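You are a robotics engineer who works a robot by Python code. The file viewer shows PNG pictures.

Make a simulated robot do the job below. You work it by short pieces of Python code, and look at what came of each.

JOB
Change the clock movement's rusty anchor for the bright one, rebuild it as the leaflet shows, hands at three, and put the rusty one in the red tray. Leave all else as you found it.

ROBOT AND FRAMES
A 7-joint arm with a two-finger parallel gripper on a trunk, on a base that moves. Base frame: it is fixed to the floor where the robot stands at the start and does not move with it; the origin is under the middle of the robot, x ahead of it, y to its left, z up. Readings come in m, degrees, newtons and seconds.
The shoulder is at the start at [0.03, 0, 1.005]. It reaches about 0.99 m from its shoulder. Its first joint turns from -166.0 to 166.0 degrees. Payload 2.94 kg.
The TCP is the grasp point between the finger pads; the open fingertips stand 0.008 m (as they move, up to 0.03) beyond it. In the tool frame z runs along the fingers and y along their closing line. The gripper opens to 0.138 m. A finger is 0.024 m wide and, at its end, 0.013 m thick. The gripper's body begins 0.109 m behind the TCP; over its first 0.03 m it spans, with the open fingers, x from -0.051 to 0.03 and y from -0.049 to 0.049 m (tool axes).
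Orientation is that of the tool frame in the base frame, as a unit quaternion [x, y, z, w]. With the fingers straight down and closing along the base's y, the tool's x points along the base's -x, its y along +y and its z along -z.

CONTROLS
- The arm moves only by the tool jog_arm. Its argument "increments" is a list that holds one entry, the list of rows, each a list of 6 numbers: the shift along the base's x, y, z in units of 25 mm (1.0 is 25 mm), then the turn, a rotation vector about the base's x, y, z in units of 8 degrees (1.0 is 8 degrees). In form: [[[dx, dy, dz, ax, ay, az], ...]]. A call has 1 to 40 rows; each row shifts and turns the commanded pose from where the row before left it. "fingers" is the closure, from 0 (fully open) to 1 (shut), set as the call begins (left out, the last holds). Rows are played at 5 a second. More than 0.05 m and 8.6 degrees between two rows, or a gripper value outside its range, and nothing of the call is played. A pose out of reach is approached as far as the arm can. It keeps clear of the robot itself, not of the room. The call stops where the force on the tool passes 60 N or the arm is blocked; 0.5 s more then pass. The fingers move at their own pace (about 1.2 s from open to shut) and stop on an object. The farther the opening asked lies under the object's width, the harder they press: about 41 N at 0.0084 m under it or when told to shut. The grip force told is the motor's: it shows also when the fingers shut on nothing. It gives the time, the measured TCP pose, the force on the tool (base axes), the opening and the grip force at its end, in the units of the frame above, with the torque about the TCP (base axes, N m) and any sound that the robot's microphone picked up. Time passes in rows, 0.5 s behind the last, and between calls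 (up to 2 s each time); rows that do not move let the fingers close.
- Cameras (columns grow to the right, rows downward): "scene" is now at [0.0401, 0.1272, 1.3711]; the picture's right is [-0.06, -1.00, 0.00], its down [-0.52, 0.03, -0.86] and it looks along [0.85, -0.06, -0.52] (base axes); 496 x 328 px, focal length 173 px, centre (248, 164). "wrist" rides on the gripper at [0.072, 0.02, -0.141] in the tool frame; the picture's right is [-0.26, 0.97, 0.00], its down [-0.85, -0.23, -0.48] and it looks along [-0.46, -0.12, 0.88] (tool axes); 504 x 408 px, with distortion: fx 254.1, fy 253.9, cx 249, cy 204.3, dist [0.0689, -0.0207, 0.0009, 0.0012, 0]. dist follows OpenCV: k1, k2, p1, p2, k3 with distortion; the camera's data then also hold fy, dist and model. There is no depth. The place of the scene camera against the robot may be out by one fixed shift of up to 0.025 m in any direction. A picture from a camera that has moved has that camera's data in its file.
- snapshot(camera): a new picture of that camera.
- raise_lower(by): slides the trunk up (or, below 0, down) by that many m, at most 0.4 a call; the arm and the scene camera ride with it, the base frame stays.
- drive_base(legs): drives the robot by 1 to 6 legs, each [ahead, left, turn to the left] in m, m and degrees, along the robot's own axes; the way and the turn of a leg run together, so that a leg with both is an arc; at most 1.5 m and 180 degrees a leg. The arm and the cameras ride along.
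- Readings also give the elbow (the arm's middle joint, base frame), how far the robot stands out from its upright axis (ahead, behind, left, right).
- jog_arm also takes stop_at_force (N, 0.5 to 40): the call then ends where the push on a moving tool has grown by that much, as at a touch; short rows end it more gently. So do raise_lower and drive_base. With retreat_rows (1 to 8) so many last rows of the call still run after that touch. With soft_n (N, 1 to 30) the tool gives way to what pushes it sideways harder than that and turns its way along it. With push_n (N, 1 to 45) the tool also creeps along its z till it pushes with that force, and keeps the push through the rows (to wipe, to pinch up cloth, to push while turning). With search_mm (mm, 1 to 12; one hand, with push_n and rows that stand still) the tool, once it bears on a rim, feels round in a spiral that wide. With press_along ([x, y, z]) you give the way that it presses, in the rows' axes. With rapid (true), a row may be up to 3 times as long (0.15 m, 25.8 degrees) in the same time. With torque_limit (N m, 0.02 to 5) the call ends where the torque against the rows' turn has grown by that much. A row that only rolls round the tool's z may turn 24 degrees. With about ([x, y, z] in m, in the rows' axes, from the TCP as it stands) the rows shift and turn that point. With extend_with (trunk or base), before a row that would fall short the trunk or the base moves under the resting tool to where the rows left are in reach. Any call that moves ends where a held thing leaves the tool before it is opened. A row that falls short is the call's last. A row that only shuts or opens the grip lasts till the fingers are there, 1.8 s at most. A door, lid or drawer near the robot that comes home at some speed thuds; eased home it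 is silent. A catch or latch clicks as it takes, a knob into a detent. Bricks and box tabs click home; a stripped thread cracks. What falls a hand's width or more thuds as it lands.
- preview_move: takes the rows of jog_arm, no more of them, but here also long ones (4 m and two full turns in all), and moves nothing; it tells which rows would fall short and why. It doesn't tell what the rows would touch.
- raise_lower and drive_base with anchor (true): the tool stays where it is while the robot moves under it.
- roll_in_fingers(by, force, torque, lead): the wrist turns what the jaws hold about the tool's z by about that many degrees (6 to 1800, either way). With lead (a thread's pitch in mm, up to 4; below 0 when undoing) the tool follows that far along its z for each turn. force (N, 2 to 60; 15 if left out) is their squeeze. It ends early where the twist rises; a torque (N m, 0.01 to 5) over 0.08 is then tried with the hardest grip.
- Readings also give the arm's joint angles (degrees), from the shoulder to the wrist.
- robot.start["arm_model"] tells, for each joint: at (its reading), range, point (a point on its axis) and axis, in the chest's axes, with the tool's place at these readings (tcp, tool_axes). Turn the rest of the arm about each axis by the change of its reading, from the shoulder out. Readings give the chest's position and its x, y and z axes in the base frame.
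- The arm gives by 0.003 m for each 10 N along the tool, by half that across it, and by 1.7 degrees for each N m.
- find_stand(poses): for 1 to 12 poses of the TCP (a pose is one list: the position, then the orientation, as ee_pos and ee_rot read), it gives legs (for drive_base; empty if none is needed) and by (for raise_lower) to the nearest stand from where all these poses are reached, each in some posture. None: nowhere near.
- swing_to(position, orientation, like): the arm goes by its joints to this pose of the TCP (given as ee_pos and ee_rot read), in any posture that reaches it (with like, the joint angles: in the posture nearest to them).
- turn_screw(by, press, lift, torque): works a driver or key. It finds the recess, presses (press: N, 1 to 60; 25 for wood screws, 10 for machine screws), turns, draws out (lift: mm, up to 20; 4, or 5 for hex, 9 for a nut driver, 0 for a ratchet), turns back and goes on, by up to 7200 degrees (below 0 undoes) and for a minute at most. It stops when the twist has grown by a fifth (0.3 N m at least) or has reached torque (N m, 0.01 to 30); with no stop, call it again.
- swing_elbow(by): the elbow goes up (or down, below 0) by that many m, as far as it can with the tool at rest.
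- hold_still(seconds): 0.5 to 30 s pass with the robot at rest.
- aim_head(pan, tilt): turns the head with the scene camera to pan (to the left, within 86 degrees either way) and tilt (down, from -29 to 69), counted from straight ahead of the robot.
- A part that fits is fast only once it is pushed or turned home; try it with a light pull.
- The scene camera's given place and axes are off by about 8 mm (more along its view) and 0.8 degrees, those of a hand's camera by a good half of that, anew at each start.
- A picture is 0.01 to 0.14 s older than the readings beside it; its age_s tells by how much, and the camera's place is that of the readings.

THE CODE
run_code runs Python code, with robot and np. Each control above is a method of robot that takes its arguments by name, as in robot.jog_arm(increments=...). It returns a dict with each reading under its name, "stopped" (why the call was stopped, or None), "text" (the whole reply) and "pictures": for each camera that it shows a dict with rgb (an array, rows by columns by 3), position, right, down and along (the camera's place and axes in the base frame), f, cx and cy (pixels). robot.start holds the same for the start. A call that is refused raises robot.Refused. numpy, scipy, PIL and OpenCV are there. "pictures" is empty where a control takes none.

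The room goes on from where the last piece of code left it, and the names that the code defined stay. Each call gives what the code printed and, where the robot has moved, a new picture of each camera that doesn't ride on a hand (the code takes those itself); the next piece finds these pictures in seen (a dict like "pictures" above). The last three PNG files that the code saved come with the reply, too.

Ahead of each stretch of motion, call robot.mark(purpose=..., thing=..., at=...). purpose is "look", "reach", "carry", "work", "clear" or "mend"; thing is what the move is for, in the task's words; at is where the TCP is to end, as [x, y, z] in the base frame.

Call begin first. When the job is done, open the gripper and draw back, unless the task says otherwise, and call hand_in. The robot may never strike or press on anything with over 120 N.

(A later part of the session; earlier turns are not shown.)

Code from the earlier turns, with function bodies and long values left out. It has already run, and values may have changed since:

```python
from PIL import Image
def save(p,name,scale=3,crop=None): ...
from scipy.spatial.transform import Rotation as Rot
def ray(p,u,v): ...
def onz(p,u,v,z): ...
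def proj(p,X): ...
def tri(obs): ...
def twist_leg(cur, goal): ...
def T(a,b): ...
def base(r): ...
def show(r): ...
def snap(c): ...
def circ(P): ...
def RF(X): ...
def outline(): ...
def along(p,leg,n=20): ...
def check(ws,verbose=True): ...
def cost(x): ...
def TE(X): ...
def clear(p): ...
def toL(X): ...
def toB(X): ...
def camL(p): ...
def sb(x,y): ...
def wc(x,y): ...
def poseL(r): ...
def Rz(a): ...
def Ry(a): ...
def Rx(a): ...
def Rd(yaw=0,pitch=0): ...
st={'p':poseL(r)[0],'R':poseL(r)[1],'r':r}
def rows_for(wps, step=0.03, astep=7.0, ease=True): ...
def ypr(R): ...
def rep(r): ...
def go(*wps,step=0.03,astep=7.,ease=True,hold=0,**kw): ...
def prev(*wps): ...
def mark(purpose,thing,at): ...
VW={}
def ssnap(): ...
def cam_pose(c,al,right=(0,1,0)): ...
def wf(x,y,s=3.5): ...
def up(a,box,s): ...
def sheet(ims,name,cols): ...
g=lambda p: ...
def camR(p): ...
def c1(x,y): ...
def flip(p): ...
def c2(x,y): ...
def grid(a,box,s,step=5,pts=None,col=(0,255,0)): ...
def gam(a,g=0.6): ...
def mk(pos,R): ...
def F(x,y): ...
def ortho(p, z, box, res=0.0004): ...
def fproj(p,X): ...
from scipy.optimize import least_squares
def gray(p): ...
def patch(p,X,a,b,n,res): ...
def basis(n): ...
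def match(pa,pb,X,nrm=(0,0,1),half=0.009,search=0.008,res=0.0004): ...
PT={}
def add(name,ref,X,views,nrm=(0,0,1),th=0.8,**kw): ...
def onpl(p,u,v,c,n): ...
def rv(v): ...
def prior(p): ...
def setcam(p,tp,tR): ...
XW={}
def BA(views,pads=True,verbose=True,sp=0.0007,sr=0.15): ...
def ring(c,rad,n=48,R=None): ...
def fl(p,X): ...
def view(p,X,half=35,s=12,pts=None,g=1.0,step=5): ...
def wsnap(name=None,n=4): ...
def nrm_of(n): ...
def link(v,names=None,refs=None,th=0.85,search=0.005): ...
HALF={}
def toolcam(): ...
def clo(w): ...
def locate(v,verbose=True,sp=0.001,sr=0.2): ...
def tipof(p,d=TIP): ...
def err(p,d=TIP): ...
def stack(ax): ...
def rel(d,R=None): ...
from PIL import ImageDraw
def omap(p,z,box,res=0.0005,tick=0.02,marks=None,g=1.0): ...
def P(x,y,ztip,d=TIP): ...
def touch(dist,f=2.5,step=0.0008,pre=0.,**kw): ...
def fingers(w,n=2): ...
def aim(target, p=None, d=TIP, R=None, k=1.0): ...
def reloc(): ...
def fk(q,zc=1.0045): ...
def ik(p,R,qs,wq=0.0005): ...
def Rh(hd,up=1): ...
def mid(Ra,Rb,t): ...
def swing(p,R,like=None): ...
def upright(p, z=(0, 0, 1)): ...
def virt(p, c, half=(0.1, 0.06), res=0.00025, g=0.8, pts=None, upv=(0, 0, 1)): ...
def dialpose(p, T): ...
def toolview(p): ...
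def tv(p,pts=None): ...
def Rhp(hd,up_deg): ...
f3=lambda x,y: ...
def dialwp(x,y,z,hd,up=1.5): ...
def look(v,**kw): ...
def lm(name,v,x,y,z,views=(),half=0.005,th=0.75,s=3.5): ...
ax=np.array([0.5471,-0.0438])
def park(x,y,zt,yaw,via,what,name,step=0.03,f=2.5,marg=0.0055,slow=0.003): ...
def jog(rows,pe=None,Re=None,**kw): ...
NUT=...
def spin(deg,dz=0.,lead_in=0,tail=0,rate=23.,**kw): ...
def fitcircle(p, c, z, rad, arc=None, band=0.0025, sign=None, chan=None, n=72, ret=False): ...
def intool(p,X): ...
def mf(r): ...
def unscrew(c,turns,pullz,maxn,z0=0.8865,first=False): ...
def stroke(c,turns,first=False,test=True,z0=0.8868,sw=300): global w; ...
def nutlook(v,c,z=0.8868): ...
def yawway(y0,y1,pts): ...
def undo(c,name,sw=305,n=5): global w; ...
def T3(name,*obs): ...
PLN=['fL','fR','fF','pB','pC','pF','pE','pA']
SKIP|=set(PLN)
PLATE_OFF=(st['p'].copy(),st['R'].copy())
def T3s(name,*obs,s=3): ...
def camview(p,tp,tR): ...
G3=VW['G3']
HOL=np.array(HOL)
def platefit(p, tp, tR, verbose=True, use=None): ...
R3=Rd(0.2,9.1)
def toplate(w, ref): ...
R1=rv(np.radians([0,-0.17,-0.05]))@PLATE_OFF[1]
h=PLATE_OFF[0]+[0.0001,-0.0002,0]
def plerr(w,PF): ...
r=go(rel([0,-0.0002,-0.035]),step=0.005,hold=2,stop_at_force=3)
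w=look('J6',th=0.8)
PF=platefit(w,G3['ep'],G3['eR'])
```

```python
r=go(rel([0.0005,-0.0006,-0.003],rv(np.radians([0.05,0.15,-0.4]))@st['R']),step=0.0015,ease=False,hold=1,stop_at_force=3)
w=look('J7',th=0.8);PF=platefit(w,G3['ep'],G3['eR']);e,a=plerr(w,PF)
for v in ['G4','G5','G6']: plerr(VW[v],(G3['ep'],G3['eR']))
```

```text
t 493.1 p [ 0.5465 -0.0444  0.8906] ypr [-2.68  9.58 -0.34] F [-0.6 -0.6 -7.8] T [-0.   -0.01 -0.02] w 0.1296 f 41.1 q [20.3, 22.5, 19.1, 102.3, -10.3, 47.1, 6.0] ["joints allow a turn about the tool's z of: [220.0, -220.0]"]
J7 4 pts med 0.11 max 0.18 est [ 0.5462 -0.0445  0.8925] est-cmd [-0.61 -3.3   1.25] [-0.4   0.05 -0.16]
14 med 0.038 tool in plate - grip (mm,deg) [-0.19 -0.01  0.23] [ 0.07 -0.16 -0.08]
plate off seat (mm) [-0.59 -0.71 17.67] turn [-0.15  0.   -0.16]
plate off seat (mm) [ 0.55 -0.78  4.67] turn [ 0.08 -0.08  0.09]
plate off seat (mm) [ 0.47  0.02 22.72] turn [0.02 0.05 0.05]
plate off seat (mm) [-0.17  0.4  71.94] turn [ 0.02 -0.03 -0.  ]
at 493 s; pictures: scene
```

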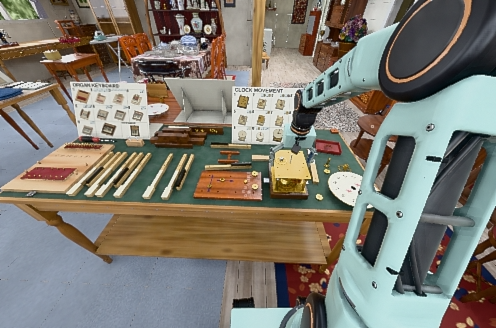

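```python
feat=[(1222,1078,0.803,.006),(1166,1034,0.810,.005),(398,768,0.7937,.007),(58,1085,0.805,.009),(1228,703,0.7994,.007),(1018,288,0.803,.012),(990,210,0.803,.012),(908,272,0.781,.012),(928,262,0.7994,.008),(965,258,0.7994,.008),
(258,835,0.8061,.013),(207,1182,0.8061,.008),(1360,1003,0.7943,.008),(1247,507,0.7943,.008),(1442,375,0.8082,.009),(1402,432,0.783,.02),(213,906,0.7937,.005),(1163,653,0.7994,.005),(1492,585,0.8189,.005),(65,402,0.781,.012),(57,645,0.7986,.006)]
def relpose(ref,p,feat,th=0.85,verbose=True,s=3):
    X=[];U=[]
    for x,y,z,hf in feat:
        Xw=onz(ref,*wf(x,y,s),z);uv,c=match(ref,p,Xw,half=hf,search=0.005,res=0.0004 if hf<0.01 else 0.0006)
        if uv is not None and c>th: X.append(Xw);U.append(uv)
    X=np.array(X);U=np.array(U);tp0,tR0=prior(p)
    def res(d):
        e=(fproj(camview(p,tp0+d[:3]*1e-3,rv(np.radians(d[3:]))@tR0),X)-U).ravel()/0.15
        return np.r_[np.sign(e)*np.sqrt(2*(np.sqrt(1+e*e)-1)),d[:3]/3,d[3:]/0.4]
    o=least_squares(res,np.zeros(6));d=o.x;q=camview(p,tp0+d[:3]*1e-3,rv(np.radians(d[3:]))@tR0)
    e=np.linalg.norm(fproj(q,X)-U,axis=1);sd=np.sqrt(np.diag(np.linalg.inv(o.jac.T@o.jac)))
    if verbose: print(len(X),'med %.2f max %.2f'%(np.median(e),e.max()),'sd',np.round(sd,2),end=' ')
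    return q
for v in ['G2','G4','G5']:
    print(v,end=' ');plerr(relpose(G3,VW[v],feat),(G3['ep'],G3['eR']))
for v in ['J6','J7']:
    print(v,end=' ');plerr(relpose(G3,VW[v],feat),PF)
```

```text
G2 14 med 0.08 max 0.18 sd [0.07 0.1  0.08 0.03 0.04 0.02] plate off seat (mm) [ 0.24  0.03 -0.23] turn [-0.02 -0.01  0.03]
G4 17 med 0.17 max 1.77 sd [0.07 0.09 0.08 0.02 0.03 0.01] plate off seat (mm) [ 0.73 -0.35  4.39] turn [-0.03  0.01  0.04]
G5 12 med 0.19 max 1.03 sd [0.13 0.17 0.1  0.04 0.05 0.02] plate off seat (mm) [ 0.53  0.19 22.75] turn [-0.04  0.11  0.04]
J6 13 med 0.18 max 0.76 sd [0.12 0.15 0.1  0.04 0.05 0.02] plate off seat (mm) [-0.82  1.19 20.18] turn [-0.22 -0.26  0.3 ]
J7 13 med 0.14 max 0.77 sd [0.1  0.12 0.09 0.04 0.04 0.02] plate off seat (mm) [-0.03 -0.25 17.36] turn [-0.23  0.32 -0.22]
at 493 s; pictures: none, as the robot has not moved
```

```python
r=go(rel([0,0.0001,-0.001],rv(np.radians([0.05,-0.1,0.1]))@st['R']),rel([0,0.0001,-0.0105],rv(np.radians([0.05,-0.1,0.1]))@st['R']),step=0.001,ease=False,hold=2,stop_at_force=4);print(mf(r))
w=look('J8',th=0.8);PF=platefit(w,G3['ep'],G3['eR'],use=[4,5,6,7,8,9,10,11,12,13]) if False else PF
e,a=plerr(relpose(G3,w,feat),PF);save(flip(w),'a.png',3)
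```

```text
t 496.0 p [ 0.5467 -0.0426  0.8806] ypr [-2.68  9.58 -0.34] F [-0.4 -0.7 -7.7] T [-0.02  0.    0.03] w 0.1296 f 40.8 q [19.9, 23.4, 18.8, 103.1, -10.7, 45.4, 6.3] ['mean force: [-0.67, 0.97, -7.3]', "joints allow a turn about the tool's z of: [220.0, -220.0]"]
[ 0.1198 -1.1728 -7.3   ]
J8 4 pts med 0.07 max 0.11 est [ 0.5465 -0.0439  0.8809] est-cmd [-0.29 -2.76  0.15] [-0.42  0.14 -0.16]
17 med 0.15 max 1.62 sd [0.07 0.09 0.08 0.03 0.03 0.01] plate off seat (mm) [0.27 0.54 5.7 ] turn [-0.25  0.35 -0.15]
at 496 s; pictures: scene, a.png
```

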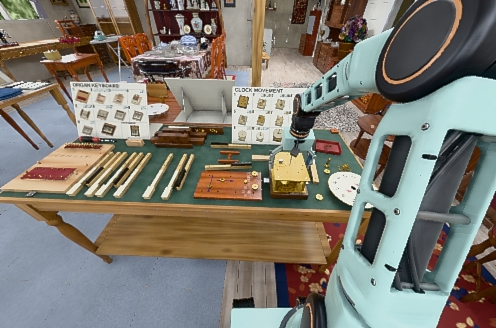

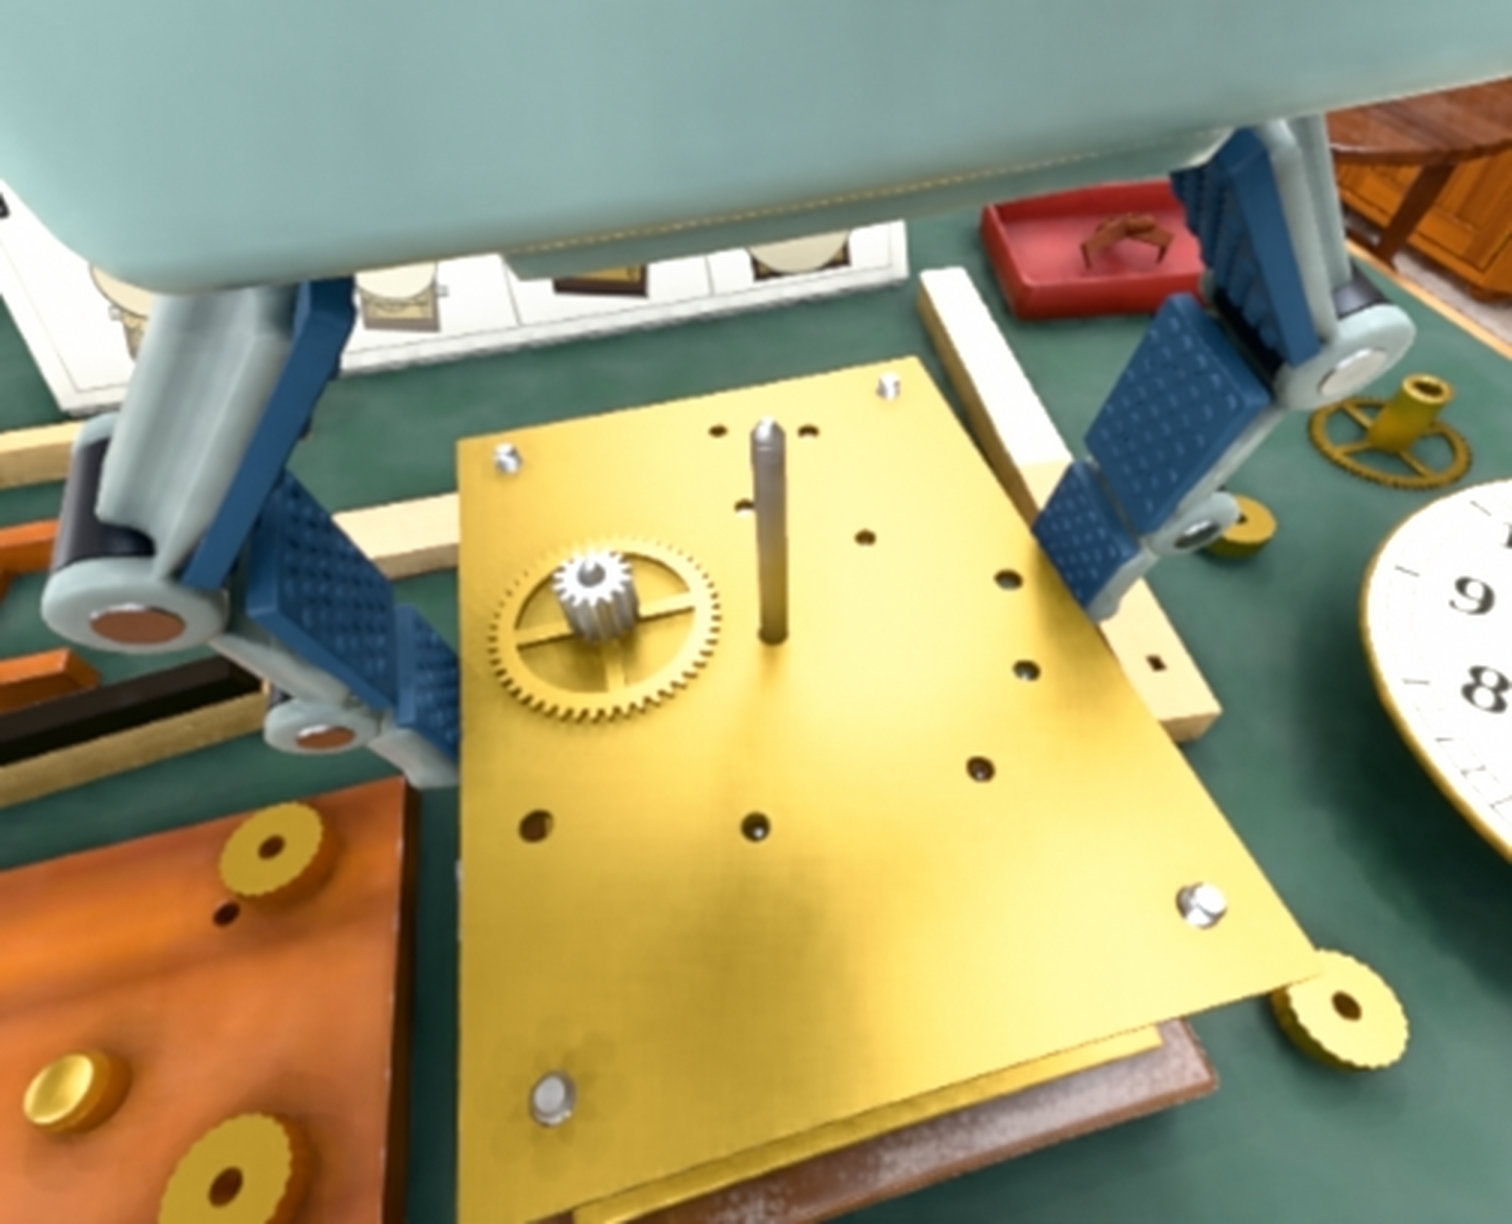

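```python
r=go(rel([-0.0001,-0.0003,-0.0007]),rel([-0.0001,-0.0003,-0.009]),step=0.0007,ease=False,stop_at_force=8.5);print(mf(r))
w=look('J9',th=0.8)
e,a=plerr(relpose(G3,w,feat),PF);save(flip(w),'a.png',3)
```

```text
t 498.7 p [ 0.5467 -0.0444  0.8745] ypr [-2.34  9.88 -0.08] F [1.1 0.7 0.4] T [-0.4   0.02  0.1 ] w 0.1296 f 41.5 q [20.2, 23.6, 18.8, 103.9, -10.6, 44.0, 6.0] ["joints allow a turn about the tool's z of: [220.0, -220.0]"]
[1.0557 0.6749 0.4   ]
J9 5 pts med 0.14 max 0.29 est [ 0.5463 -0.044   0.875 ] est-cmd [-0.39 -2.55  3.25] [-0.19  0.05  0.01]
18 med 0.09 max 0.39 sd [0.05 0.07 0.07 0.02 0.03 0.01] plate off seat (mm) [-0.3   0.29 -0.01] turn [-0.01 -0.02  0.03]
at 499 s; pictures: scene, a.png
```

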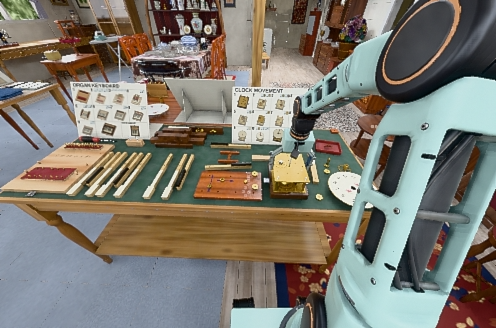

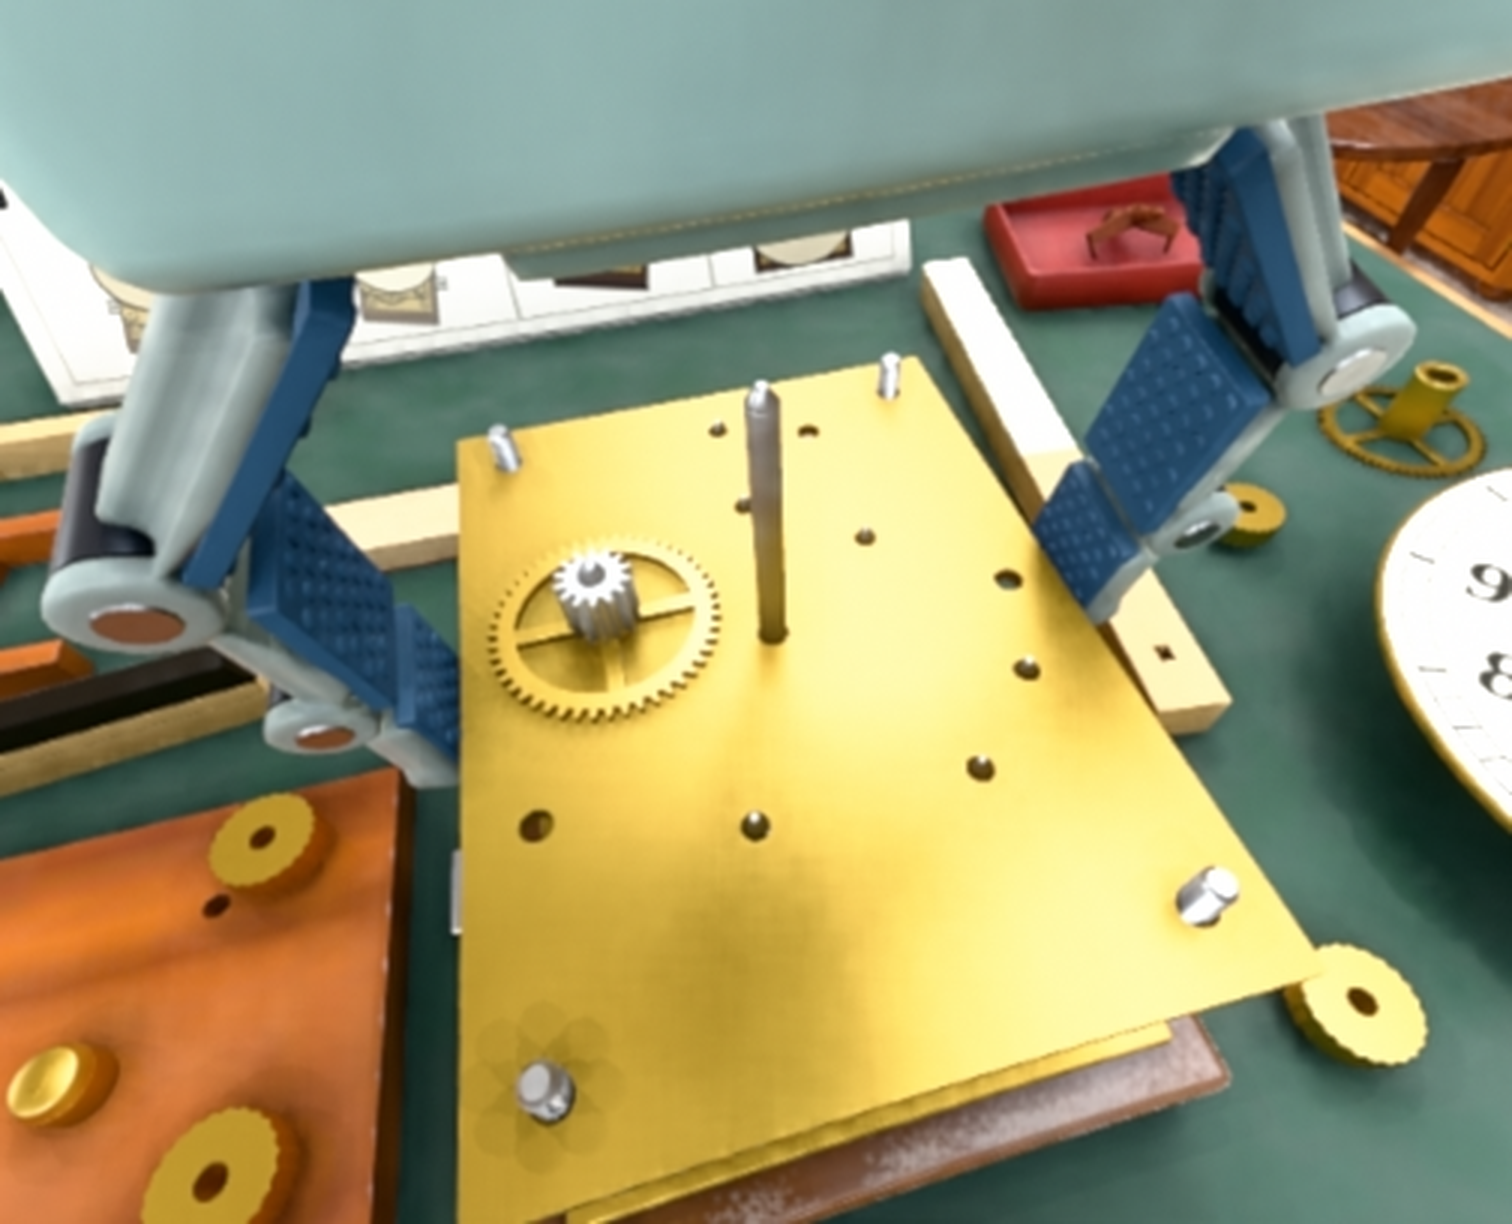

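```python
mark('clear','front plate',[0.548,-0.044,0.93])
r=jog([[0,0,0.04,0,0,0],[0,0,0.04,0,0,0]],st['p']+[0,0,0.002],st['R'],fingers=0.0)
r=go(rel([0,0.0005,0.02]),rel([0,0.001,0.056]),step=0.018)
w=look('K0',th=0.8)
q=relpose(G3,w,feat);PF=platefit(w,q['ep'],q['eR'],use=[11,12,13,5,6,7,8,9,10]);plerr(q,PF)
for v,p in (('G0',VW['G0']),('K0',q)):
    print(v,[np.round(fitcircle(p,h[:2],0.8735,h[2],band=0.001,sign=1,chan=[1,0.5,-0.7])[0],5) for h in HOL[11:14]])
sheet([view(VW[v],[0.56,-0.055,0.8735],75,6) for v in ['K0','G0']],'a.png',2)
```

```text
t 499.3 p [ 0.5466 -0.0435  0.8729] ypr [-2.34  9.88 -0.08] F [0.1 0.5 0.5] T [ 0.02 -0.01 -0.04] w 0.138 f 0.0 q [20.1, 23.8, 18.7, 104.0, -10.7, 43.8, 6.0] ["joints allow a turn about the tool's z of: [220.0, -220.0]"]
t 500.9 p [ 0.5455 -0.0421  0.9308] ypr [-2.34  9.88 -0.08] F [-0.9 -0.9  0.4] T [ 0.03  0.01 -0.02] w 0.138 f 0.0 q [20.8, 19.5, 19.6, 99.8, -8.3, 51.9, 4.2] ["joints allow a turn about the tool's z of: [180.0, -220.0]"]
K0 14 pts med 0.23 max 0.55 est [ 0.5462 -0.0423  0.9306] est-cmd [-0.56 -1.88  0.91] [-0.23  0.04 -0.13]
14 med 0.32 max 1.15 sd [0.17 0.18 0.14 0.05 0.06 0.02] 9 med 0.04 tool in plate - grip (mm,deg) [-0.79  1.33 56.04] [ 0.21 -0.45 -0.11]
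plate off seat (mm) [-0.41  0.11 -0.11] turn [-0.09  0.21  0.08]
G0 [array([ 0.6086, -0.073 ]), array([ 0.545 , -0.0981]), array([0.5198, 0.0095])]
K0 [array([ 0.6081, -0.0728]), array([ 0.5445, -0.0981]), array([0.5192, 0.0095])]
at 501 s; pictures: scene, a.png
```

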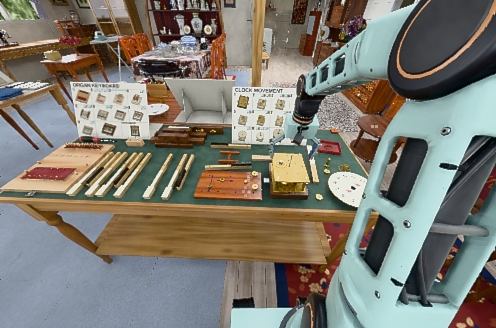

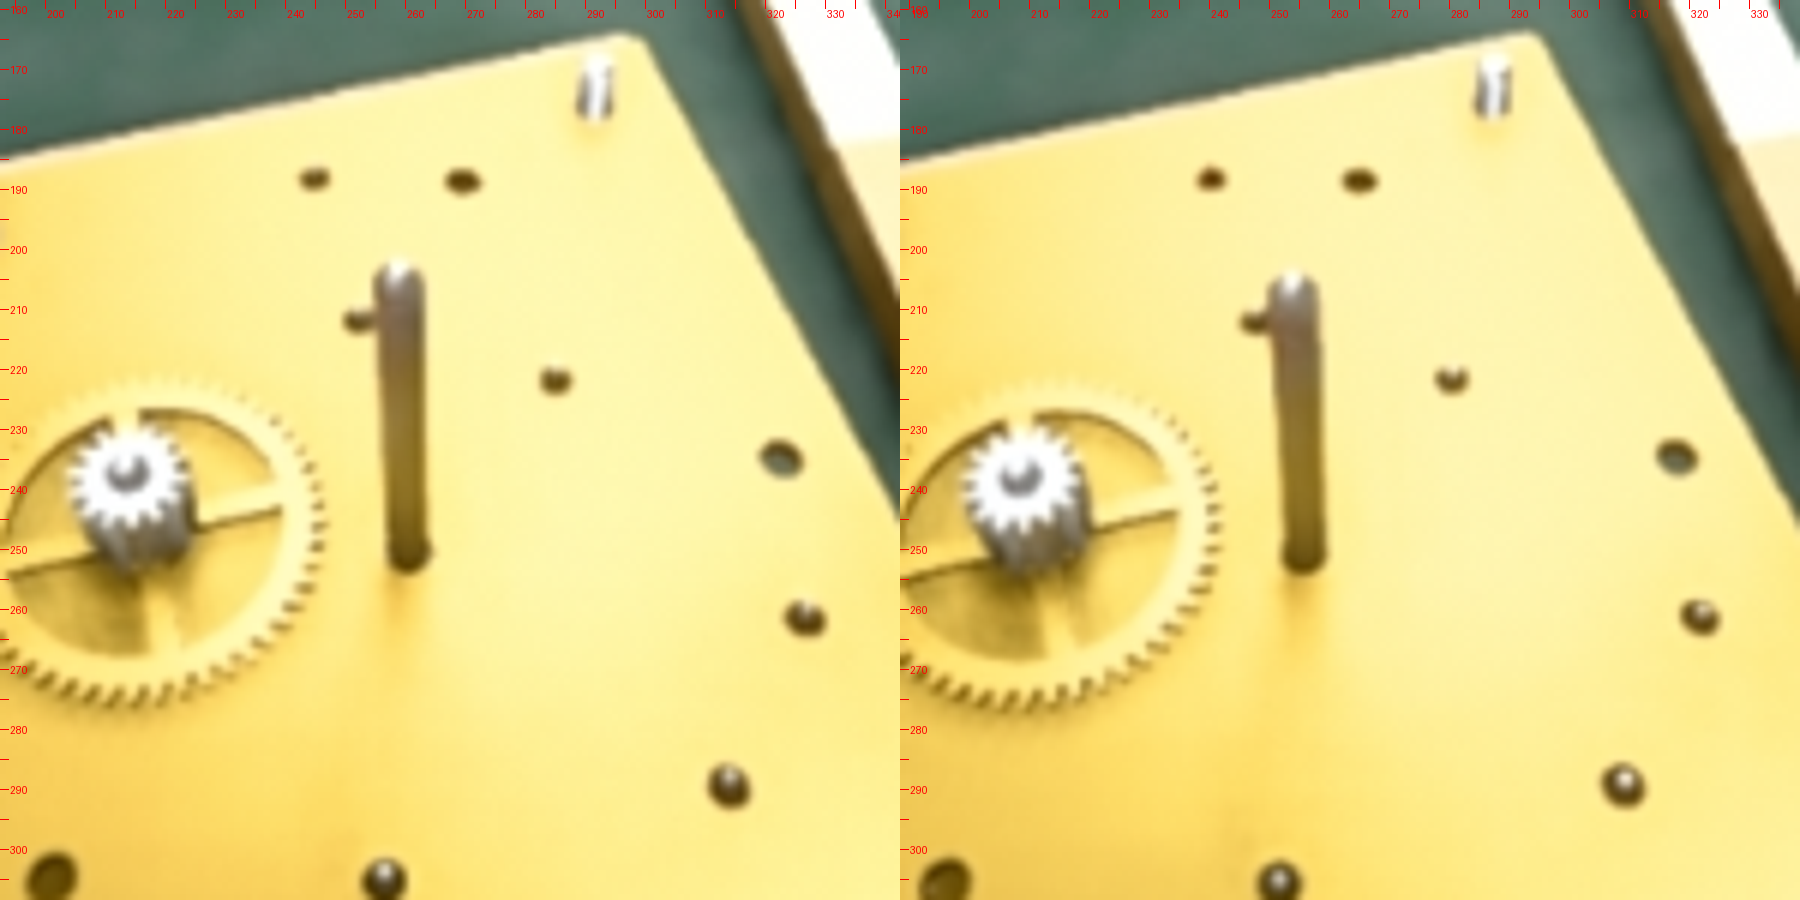

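```python
ims=[]
for v in ['G0','G1','G2','G3','G4','G5','J6','J7','J8','J9','K0']:
    p=VW[v] if v in('G0','G1','G3') else relpose(G3,VW[v],feat,verbose=False)
    im,qq=virt(p,[*ax,0.931],(0.007,0.009),0.00005,1.0,pts=[ring([*ax,0.9305],0.003,16),[[*ax,0.9355]]]);ImageDraw.Draw(im).text((5,5),v,fill=(255,0,0));ims.append(im)
sheet(ims,'a.png',6)
```

```text
at 501 s; pictures: a.png
```

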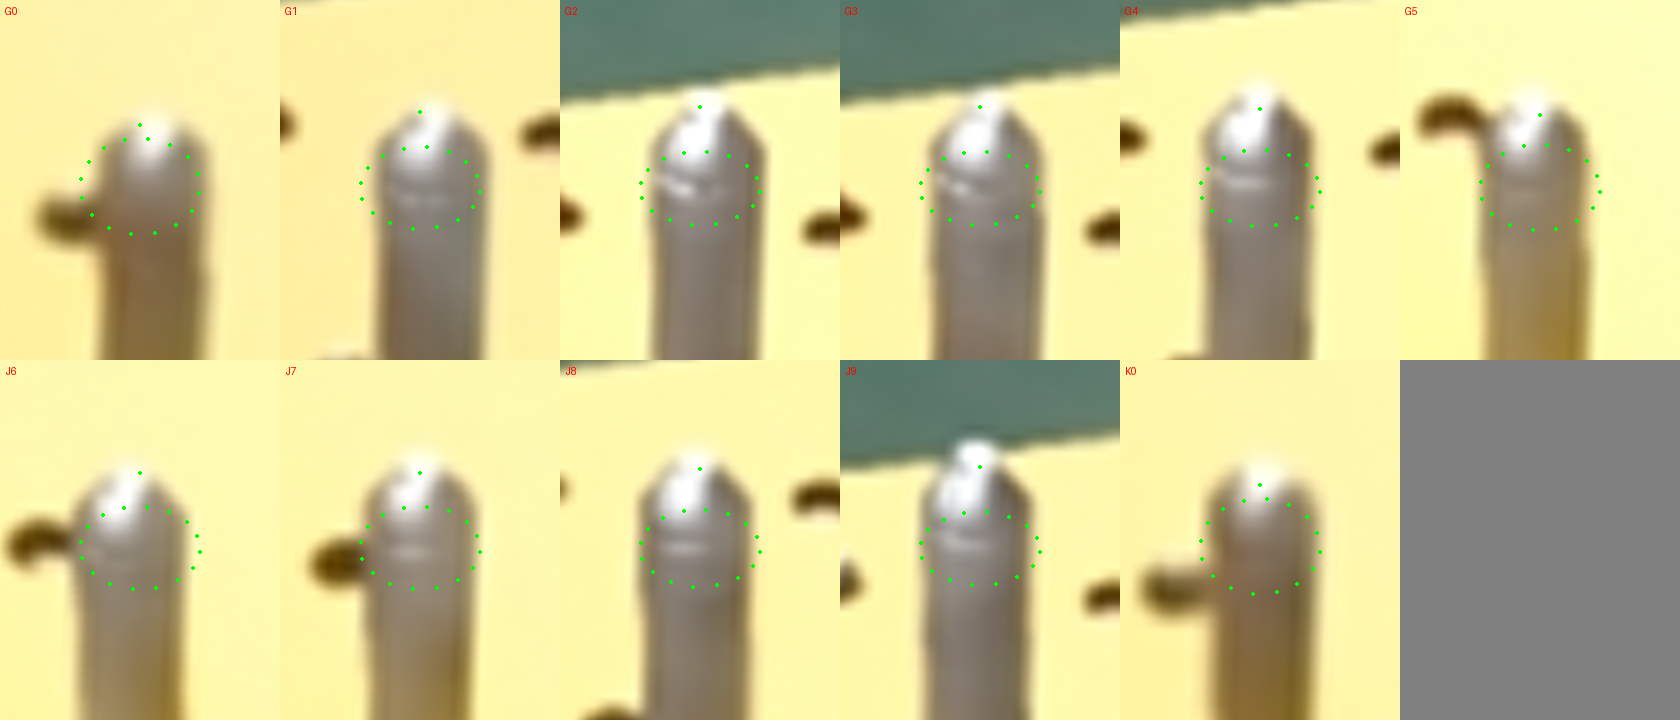

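```python
for n in PLN: XW[n]=XW[n]+[-0.00035,0.00015,0]
# the stored pixel positions stay with the old views, so keep the match offsets relative to the old places
OLDSH={n:np.array([-0.00035,0.00015,0]) for n in PLN}
def link(v,names=None,refs=None,th=0.85,search=0.005):
    k=0
    for n in (names or list(PT)):
        if n not in XW or n not in PT: continue
        X=XW[n]
        cand=[u for u in PT[n] if u!=v and (refs is None or u in refs)]
        if not cand: continue
        dv=(VW[v]['position']-X);dv/=np.linalg.norm(dv)
        u=max(cand,key=lambda u:dv@(VW[u]['position']-X)/np.linalg.norm(VW[u]['position']-X))
        kw=dict(half=0.014,res=0.0007,search=0.008) if n[0]=='l' else dict(half=HALF.get(n,0.009 if n[0] in 'n' else 0.005),search=search)
        Xu=onz(VW[u],*PT[n][u],X[2]) if n in OLDSH else X
        uv,c=match(VW[u],VW[v],Xu,nrm_of(n),**kw)
        if uv is not None and c>th: PT[n][v]=uv+(PT[n][u]-fproj(VW[u],Xu)[0]);k+=1
    return k
SKIP-=set(PLN);SKIP|={'pA','nFL'}
w=look('K0',th=0.8)
for v,c in (('FLpc',(0.5747,0.0948)),('NLpc',(0.4978,0.0967))):
    print(v,fitcircle(VW[v],c,0.8061,0.0128,band=0.002)[0],tipof(VW[v]))
cFL=np.array([0.5747,0.0948])
mark('reach','plate nut',P(*cFL,0.7975))
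r=go(([0.549,-0.04,0.972],Rd(3,8)),([0.556,0.0,0.985],Rd(22,4)),([0.57,0.07,0.955],Rd(60,0)),(P(*cFL,0.865),Rd(86)),(P(*cFL,0.84),Rd(90)),(P(*cFL,0.815),Rd(90)),step=0.032,astep=8,hold=1,fingers=clo(0.035))
def nutlook2(v,c,z):
    w=look(v,th=0.8);cc,rr,e=fitcircle(w,c,z,0.0128,band=0.002,chan=[0,1,-0.5]);c2,r2,e2=fitcircle(w,cc,z,0.0031,band=0.001,sign=1)
    print('   nut',cc,round(rr,5),round(e,2),'hole',c2,round(r2,5),'in tool',intool(w,[*c2,z])*1000,'tip',tipof(w));return w,c2
w,cc=nutlook2('K1',cFL,0.8061);view(w,[*cFL,0.806],45,10,pts=[ring([*cc,0.8061],0.013),ring([*cc,0.8061],0.0031,16)]).save('a.png')
```

```text
K0 20 pts med 0.18 max 0.54 est [ 0.5461 -0.0422  0.9306] est-cmd [-0.6  -1.78  0.84] [-0.25  0.02 -0.13]
FLpc [0.5736 0.094 ] [0.5733 0.0926 0.7991]
NLpc [0.4973 0.0956] [0.4971 0.0947 0.7983]
t 504.5 p [0.5742 0.0939 0.8423] ypr [90.12 -0.24 -0.27] F [ 0.6 -0.1 -0.1] T [-0.01  0.04 -0.03] w 0.0356 f 0.0 q [14.3, 40.8, 36.0, 87.1, -26.6, 60.3, -61.9] ["joints allow a turn about the tool's z of: [290.0, -130.0]"]
K1 7 pts med 0.32 max 1.30 est [0.5758 0.0924 0.8429] est-cmd [ 1.11 -2.43 -0.05] [-0.22 -0.42  0.25]
   nut [0.5738 0.0939] 0.01277 0.09 hole [0.5739 0.0939] 0.00324 in tool [-1.6385  2.1912 36.828 ] tip [0.576  0.0923 0.815 ]
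at 505 s; pictures: scene, a.png
```

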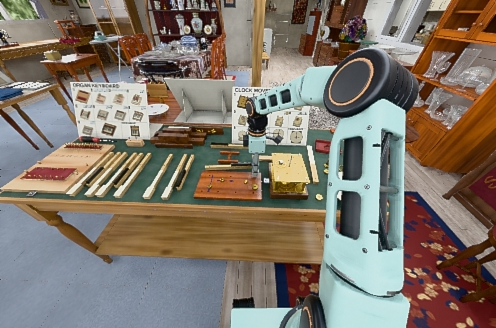

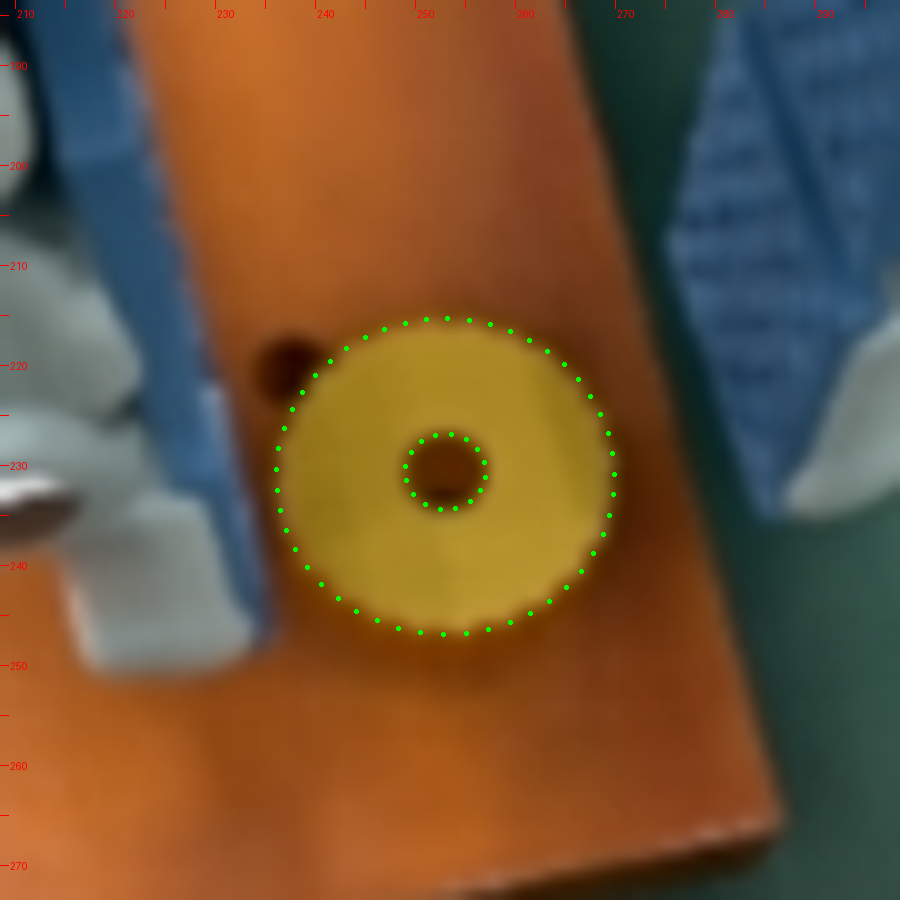

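```python
def tricirc(c,z,views,rad=0.0031,sign=1,**kw):
    obs=[]
    for v in views:
        p=VW[v];uv=fproj(p,[*c,z])[0]
        if not(12<uv[0]<492 and 12<uv[1]<396): continue
        try: cc,rr,e=fitcircle(p,c,z,rad,band=0.002,sign=sign,**kw)
        except Exception: continue
        if abs(rr-rad)<0.0005 and e<0.15: obs.append((p,*fproj(p,[*cc,z])[0]))
    X,e=tri(obs);print(len(obs),X,e);return X
nFLp=tricirc((0.574,0.0935),0.8075,['G0','G1','K0','K1','H0','H1','I7','FLpc','G6'])
nNLp=tricirc((0.4973,0.095),0.8075,['G0','K0','I0','I1','NLpc','G6','FLa','FLpa','G3'])
nNRp=tricirc((0.4555,-0.1603),0.7943,['G0','K0','G1','H0','NRpc','G6','NLa','G3'])
nFRp=tricirc((0.6035,-0.245),0.7943,['G0','K0','H1','H0','FRpc','G6','NRa','NRpc'])
```

```text
9 [0.5735 0.0939 0.8062] [0.0001, 0.0002, 0.0001, 0.0004, 0.0003, 0.0001, 0.0002, 0.0002, 0.0]
6 [0.4972 0.0955 0.8068] [0.0003, 0.0001, 0.0002, 0.0003, 0.0003, 0.0001]
7 [ 0.4553 -0.1602  0.7941] [0.0002, 0.0002, 0.0003, 0.0003, 0.0005, 0.0, 0.0002]
7 [ 0.604  -0.2451  0.794 ] [0.0001, 0.0001, 0.0001, 0.0003, 0.0002, 0.0002, 0.0002]
at 505 s; pictures: none, as the robot has not moved
```

```python
r=go((aim([*cc,0.803]),st['R']),(aim([*cc,0.7973]),st['R']),step=0.006,hold=1,stop_at_force=4)
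w,cc=nutlook2('K2',cc,0.8063)
```

```text
t 505.9 p [0.571  0.0944 0.8255] ypr [90.12 -0.22 -0.53] F [1.2 0.4 0.3] T [0.04 0.   0.02] w 0.036 f 0.0 q [14.7, 42.2, 36.7, 88.4, -28.4, 58.4, -60.4] ["joints allow a turn about the tool's z of: [290.0, -130.0]"]
K2 6 pts med 0.30 max 0.99 est [0.5741 0.0931 0.8255] est-cmd [ 1.51 -3.32  0.11] [-0.28 -0.15  0.29]
   nut [0.5742 0.0937] 0.01276 0.09 hole [0.5742 0.0938] 0.00323 in tool [-0.7838 -0.071  19.1542] tip [0.5742 0.0929 0.7975]
at 506 s; pictures: scene
```

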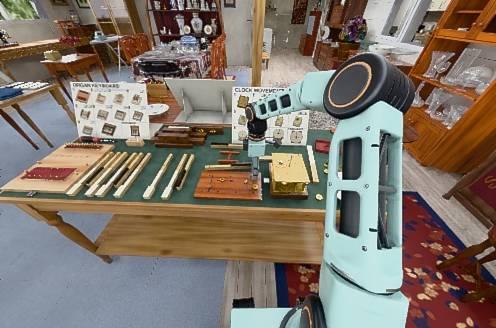

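```python
r=go(rel([0,0.0007,0]),ease=False)
r=fingers(0.0195,2)
w,cc=nutlook2('K3',cc,0.8063);nin=intool(w,[*cc,0.8063])
print({v:(np.round(ypr(VW[v]['cR'])[0]),np.round((VW[v]['ep']-VW[v]['cp'])*1e3,1).tolist(),np.round(VW[v]['cp'],4).tolist()) for v in ['FLa','FLb','FLc','NLa','NLb','NLc','NRa','NRb','NRc','N7','N8']})
cS=np.array(NUT['FL']);print(cS)
mark('carry','plate nut',P(*cS,0.881))
r=go(rel([0,0,0.02]),(P(0.578,0.088,0.875),Rd(100)),(P(0.595,0.055,0.912),Rd(125)),(P(0.617,0.014,0.912),Rd(148)),(P(*cS,0.903)+[0,0.002,0],Rd(155)),(P(*cS,0.893)+[0,0.002,0],Rd(155)),step=0.022,astep=8,hold=1)
w=look('K4',th=0.8);print('nut at',w['ep']+w['eR']@nin)
sheet([Image.fromarray(flip(VW[v]).astype(np.uint8)).resize((1008,816),Image.LANCZOS) for v in ['K4','FLc']],'a.png',2)
```

```text
t 506.4 p [0.5721 0.0948 0.8256] ypr [90.27 -0.22 -0.53] F [ 0.4 -0.6 -0.3] T [ 0.03 -0.01  0.01] w 0.036 f 0.3 q [14.6, 42.2, 36.7, 88.4, -28.4, 58.4, -60.3] ["joints allow a turn about the tool's z of: [290.0, -130.0]"]
t 507.6 p [0.572  0.0948 0.8255] ypr [90.27 -0.22 -0.53] F [0.5 0.2 1.2] T [0.01 0.   0.04] w 0.0244 f 14.9 q [14.6, 42.2, 36.7, 88.4, -28.4, 58.4, -60.3] ['mean force: [0.08, 0.01, 0.2]', "joints allow a turn about the tool's z of: [290.0, -130.0]"]
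K3 6 pts med 0.52 max 1.37 est [0.5736 0.0941 0.8253] est-cmd [ 1.03 -2.98 -0.08] [-0.15 -0.38  0.24]
   nut [0.5739 0.0937] 0.01262 0.13 hole [0.5739 0.0937] 0.00327 in tool [ 0.383  -0.2159 18.9716] tip [0.5738 0.094  0.7973]
{'FLa': (np.float64(-150.0), [0.2, -1.3, 1.0], [0.622, 0.0046, 0.931]), 'FLb': (np.float64(-150.0), [1.0, -1.5, 0.4], [0.6213, 0.0056, 0.9044]), 'FLc': (np.float64(155.0), [0.7, -1.5, 2.8], [0.6205, 0.006, 0.925]), 'NLa': (np.float64(-150.0), [1.1, -0.2, -0.5], [0.478, 0.0113, 0.931]), 'NLb': (np.float64(-150.0), [1.7, -0.5, -0.1], [0.4773, 0.0116, 0.9056]), 'NLc': (np.float64(155.0), [0.7, -2.3, 1.7], [0.4765, 0.0119, 0.9256]), 'NRa': (np.float64(-150.0), [1.4, 0.4, -0.1], [0.4732, -0.0925, 0.931]), 'NRb': (np.float64(-150.0), [0.5, -0.4, 0.2], [0.4722, -0.093, 0.9053]), 'NRc': (np.float64(155.0), [0.8, -1.4, 2.1], [0.4729, -0.0923, 0.9253]), 'N7': (np.float64(150.0), [-0.9, -0.3, 0.8], [0.6173, -0.099, 0.9082]), 'N8': (np.float64(150.0), [-0.4, -0.3, 0.1], [0.6173, -0.099, 0.9261])}
[0.6214 0.0047]
t 510.6 p [0.6211 0.0037 0.9204] ypr [154.87  -0.36  -0.56] F [ 0.2 -0.3 -0.7] T [ 0.03 -0.01  0.  ] w 0.0244 f 14.7 q [27.1, 46.3, 50.1, 70.5, -34.4, 77.5, -134.4] ["joints allow a turn about the tool's z of: [340.0, -50.0]"]
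K4 13 pts med 0.25 max 2.16 est [0.624  0.0033 0.9207] est-cmd [ 2.64 -3.37 -0.31] [ 0.35 -0.38 -0.02]
nut at [0.6246 0.0035 0.9017]
at 511 s; pictures: scene
```

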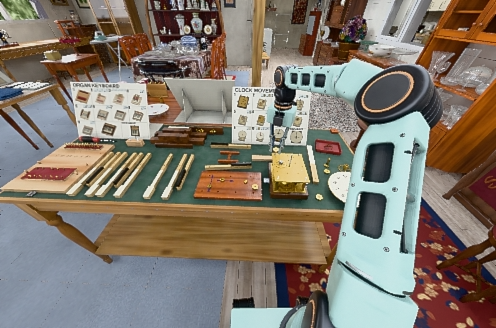

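```python
sheet([Image.fromarray(flip(VW[v]).astype(np.uint8)).resize((945,765),Image.LANCZOS) for v in ['K4','FLc']],'a.png',2)
print([(n,round(float(np.linalg.norm(fproj(w,XW[n])[0]-PT[n]['K4'])),2)) for n in PT if 'K4' in PT[n]])
print(VW['FLc']['ep'],VW['FLc']['q'])
```

```text
[('h5', 0.06), ('h6', 0.18), ('rail', 0.09), ('key', 0.13), ('bkey', 0.25), ('fR', 0.26), ('fF', 0.05), ('pE', 0.22), ('nNR', 0.5)]
[0.6212 0.0044 0.9278] [26.7, 45.5, 49.6, 70.3, -33.6, 78.2, -134.7]
at 511 s; pictures: a.png
```

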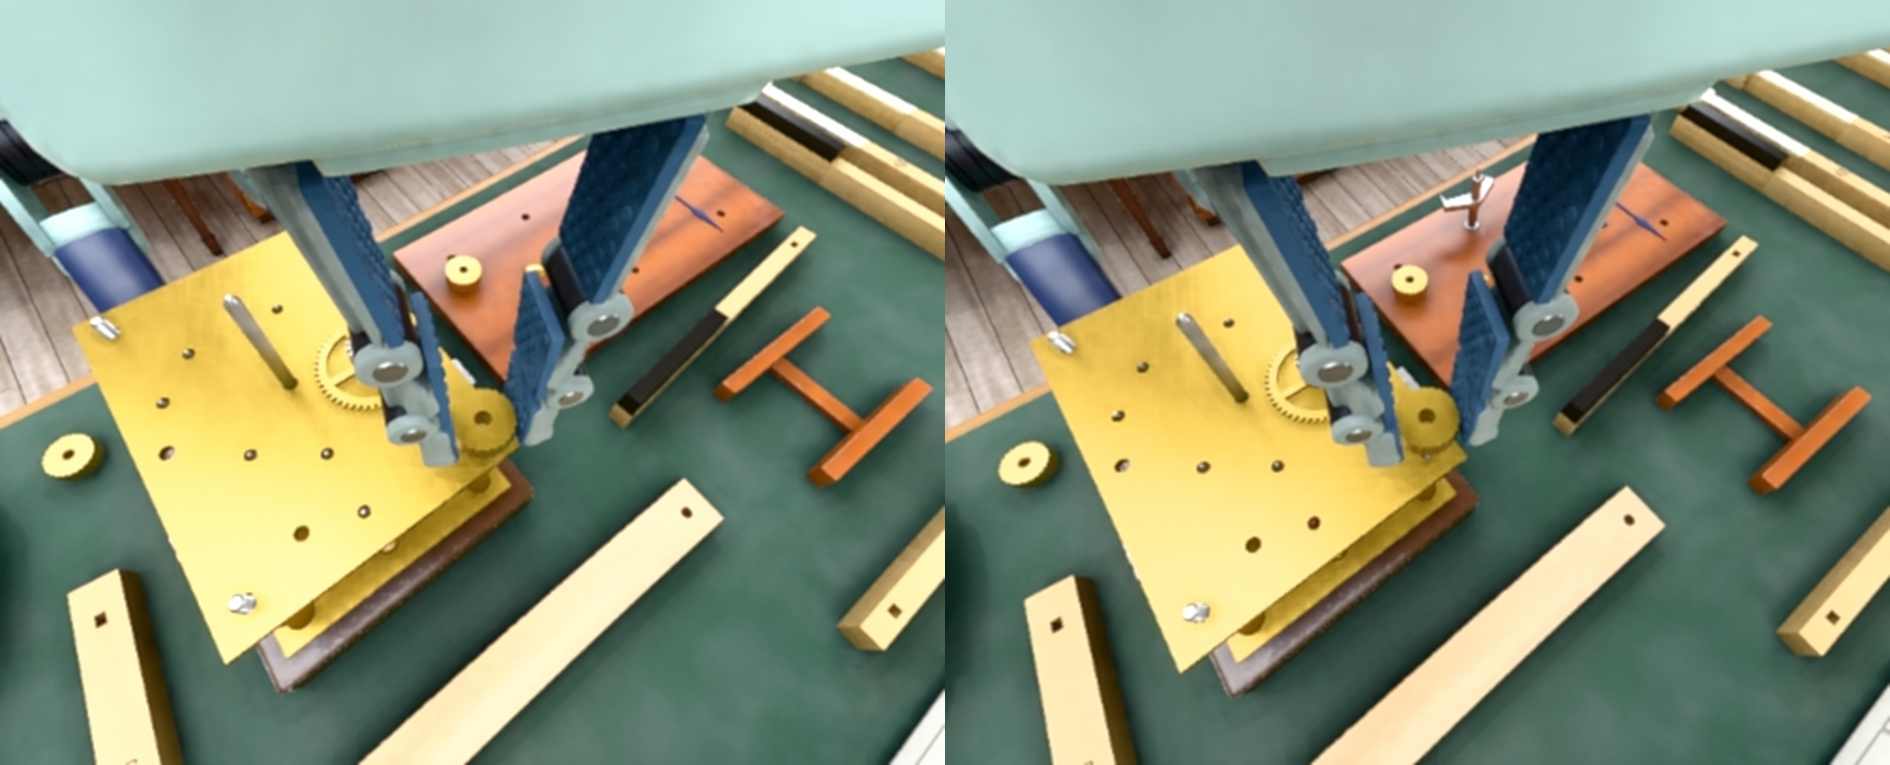

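```python
def held(w,inh): return w['ep']+w['eR']@inh
def trim(c,z,inh,name,k=1.0,R=None,**kw):
    global w
    d=np.array([*c,z])-held(w,inh);d[:2]*=k
    r=go(rel(d,R),step=0.003,ease=False,hold=1,**kw)
    w=look(name,th=0.8);e=held(w,inh)-[*c,z];print('   off',np.round(e*1e3,2));return e
e=trim(cS,0.9,nin,'K5',k=0.85,stop_at_force=3)
```

```text
t 511.4 p [0.6174 0.0045 0.9192] ypr [154.87  -0.36  -0.56] F [-0.3  0.1 -0.1] T [ 0.   -0.01  0.  ] w 0.0244 f 14.5 q [27.4, 45.9, 50.2, 71.6, -34.3, 76.9, -134.0] ["joints allow a turn about the tool's z of: [340.0, -50.0]"]
K5 13 pts med 0.26 max 2.13 est [0.6209 0.0043 0.9194] est-cmd [ 2.19 -3.41  0.14] [ 0.34 -0.41 -0.06]
   off [ 0.04 -0.22  0.45]
at 511 s; pictures: scene
```

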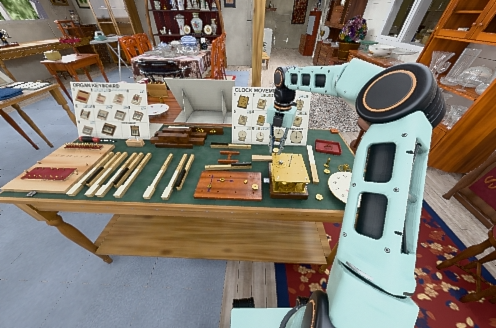

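```python
r=go(rel([0,0.0001,-0.013]),step=0.001,ease=False,stop_at_force=2.5)
w=look('K6',th=0.8);print('nut top',held(w,nin),mf(r))
view(w,[*cS,0.89],45,10,pts=[ring(held(w,nin),0.0128)]).save('a.png')
```

```text
t 514.8 p [0.6193 0.0048 0.9091] ypr [154.87  -0.36  -0.56] F [ 1.3  0.7 -0.1] T [ 0.    0.01 -0.01] w 0.0242 f 15.1 q [27.9, 46.9, 51.2, 72.3, -35.7, 76.3, -133.1] ["joints allow a turn about the tool's z of: [340.0, -50.0]", "stopped in row 14: the force on the tool changed by as much as was asked; the commanded pose now lies on the row's line, as far along as the tool got"]
K6 12 pts med 0.22 max 2.13 est [0.6215 0.0045 0.9093] est-cmd [ 2.82 -3.27  0.19] [ 0.33 -0.4  -0.1 ]
nut top [0.6221 0.0047 0.8903] [ 1.2791  0.6662 -0.1   ]
at 515 s; pictures: scene, a.png
```

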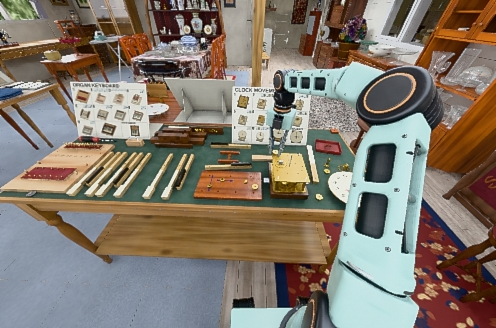

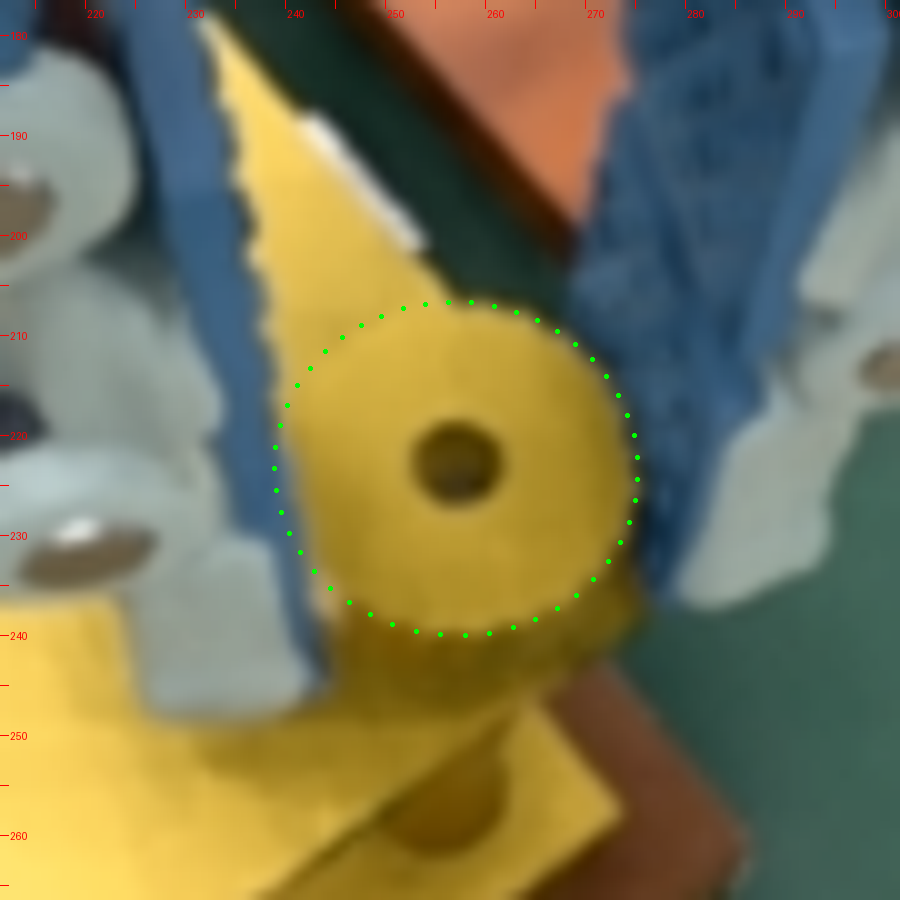

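```python
mark('work','screw down the plate nut',P(*cS,0.8775))
def stroke(deg,dz,pre=0.,rate=23.,lead_in=0,**kw):
    n=int(np.ceil(abs(deg)/rate))+1;v=np.ones(n);v[0]=v[-1]=0.5;v/=v.sum()
    rows=[[0.]*6]*lead_in+[[0.,0.,float(dz*k/0.025),0.,0.,float(deg*k/8)] for k in v];rows[lead_in][2]+=pre/0.025
    p0,R0=st['p'].copy(),st['R'].copy();q7=st['r']['joint angles'][6]
    r=jog(rows,p0+[0,0,dz+pre],Rz(deg)@R0,**kw)
    return r
r=stroke(-305,-0.00085,pre=-0.0006,torque_limit=0.2)
w=look('K7',th=0.8);print('nut top',held(w,nin),mf(r))
view(w,[*cS,0.89],45,10,pts=[ring(held(w,nin),0.0128)]).save('a.png')
```

```text
t 518.3 p [0.6203 0.0049 0.9075] ypr [-150.65   -0.01   -0.26] F [ 2.6 -2.6  1.3] T [-0.05 -0.15 -0.01] w 0.0242 f 14.5 q [-8.3, 38.7, -13.3, 71.7, 9.0, 70.6, 145.4] ["joints allow a turn about the tool's z of: [30.0, -350.0]"]
K7 13 pts med 0.32 max 1.43 est [0.621  0.0041 0.9085] est-cmd [ 2.29 -3.71  0.86] [ 0.24 -0.14 -0.69]
nut top [0.6212 0.0046 0.8896] [ 2.5853 -2.5624  1.3   ]
at 518 s; pictures: scene, a.png
```

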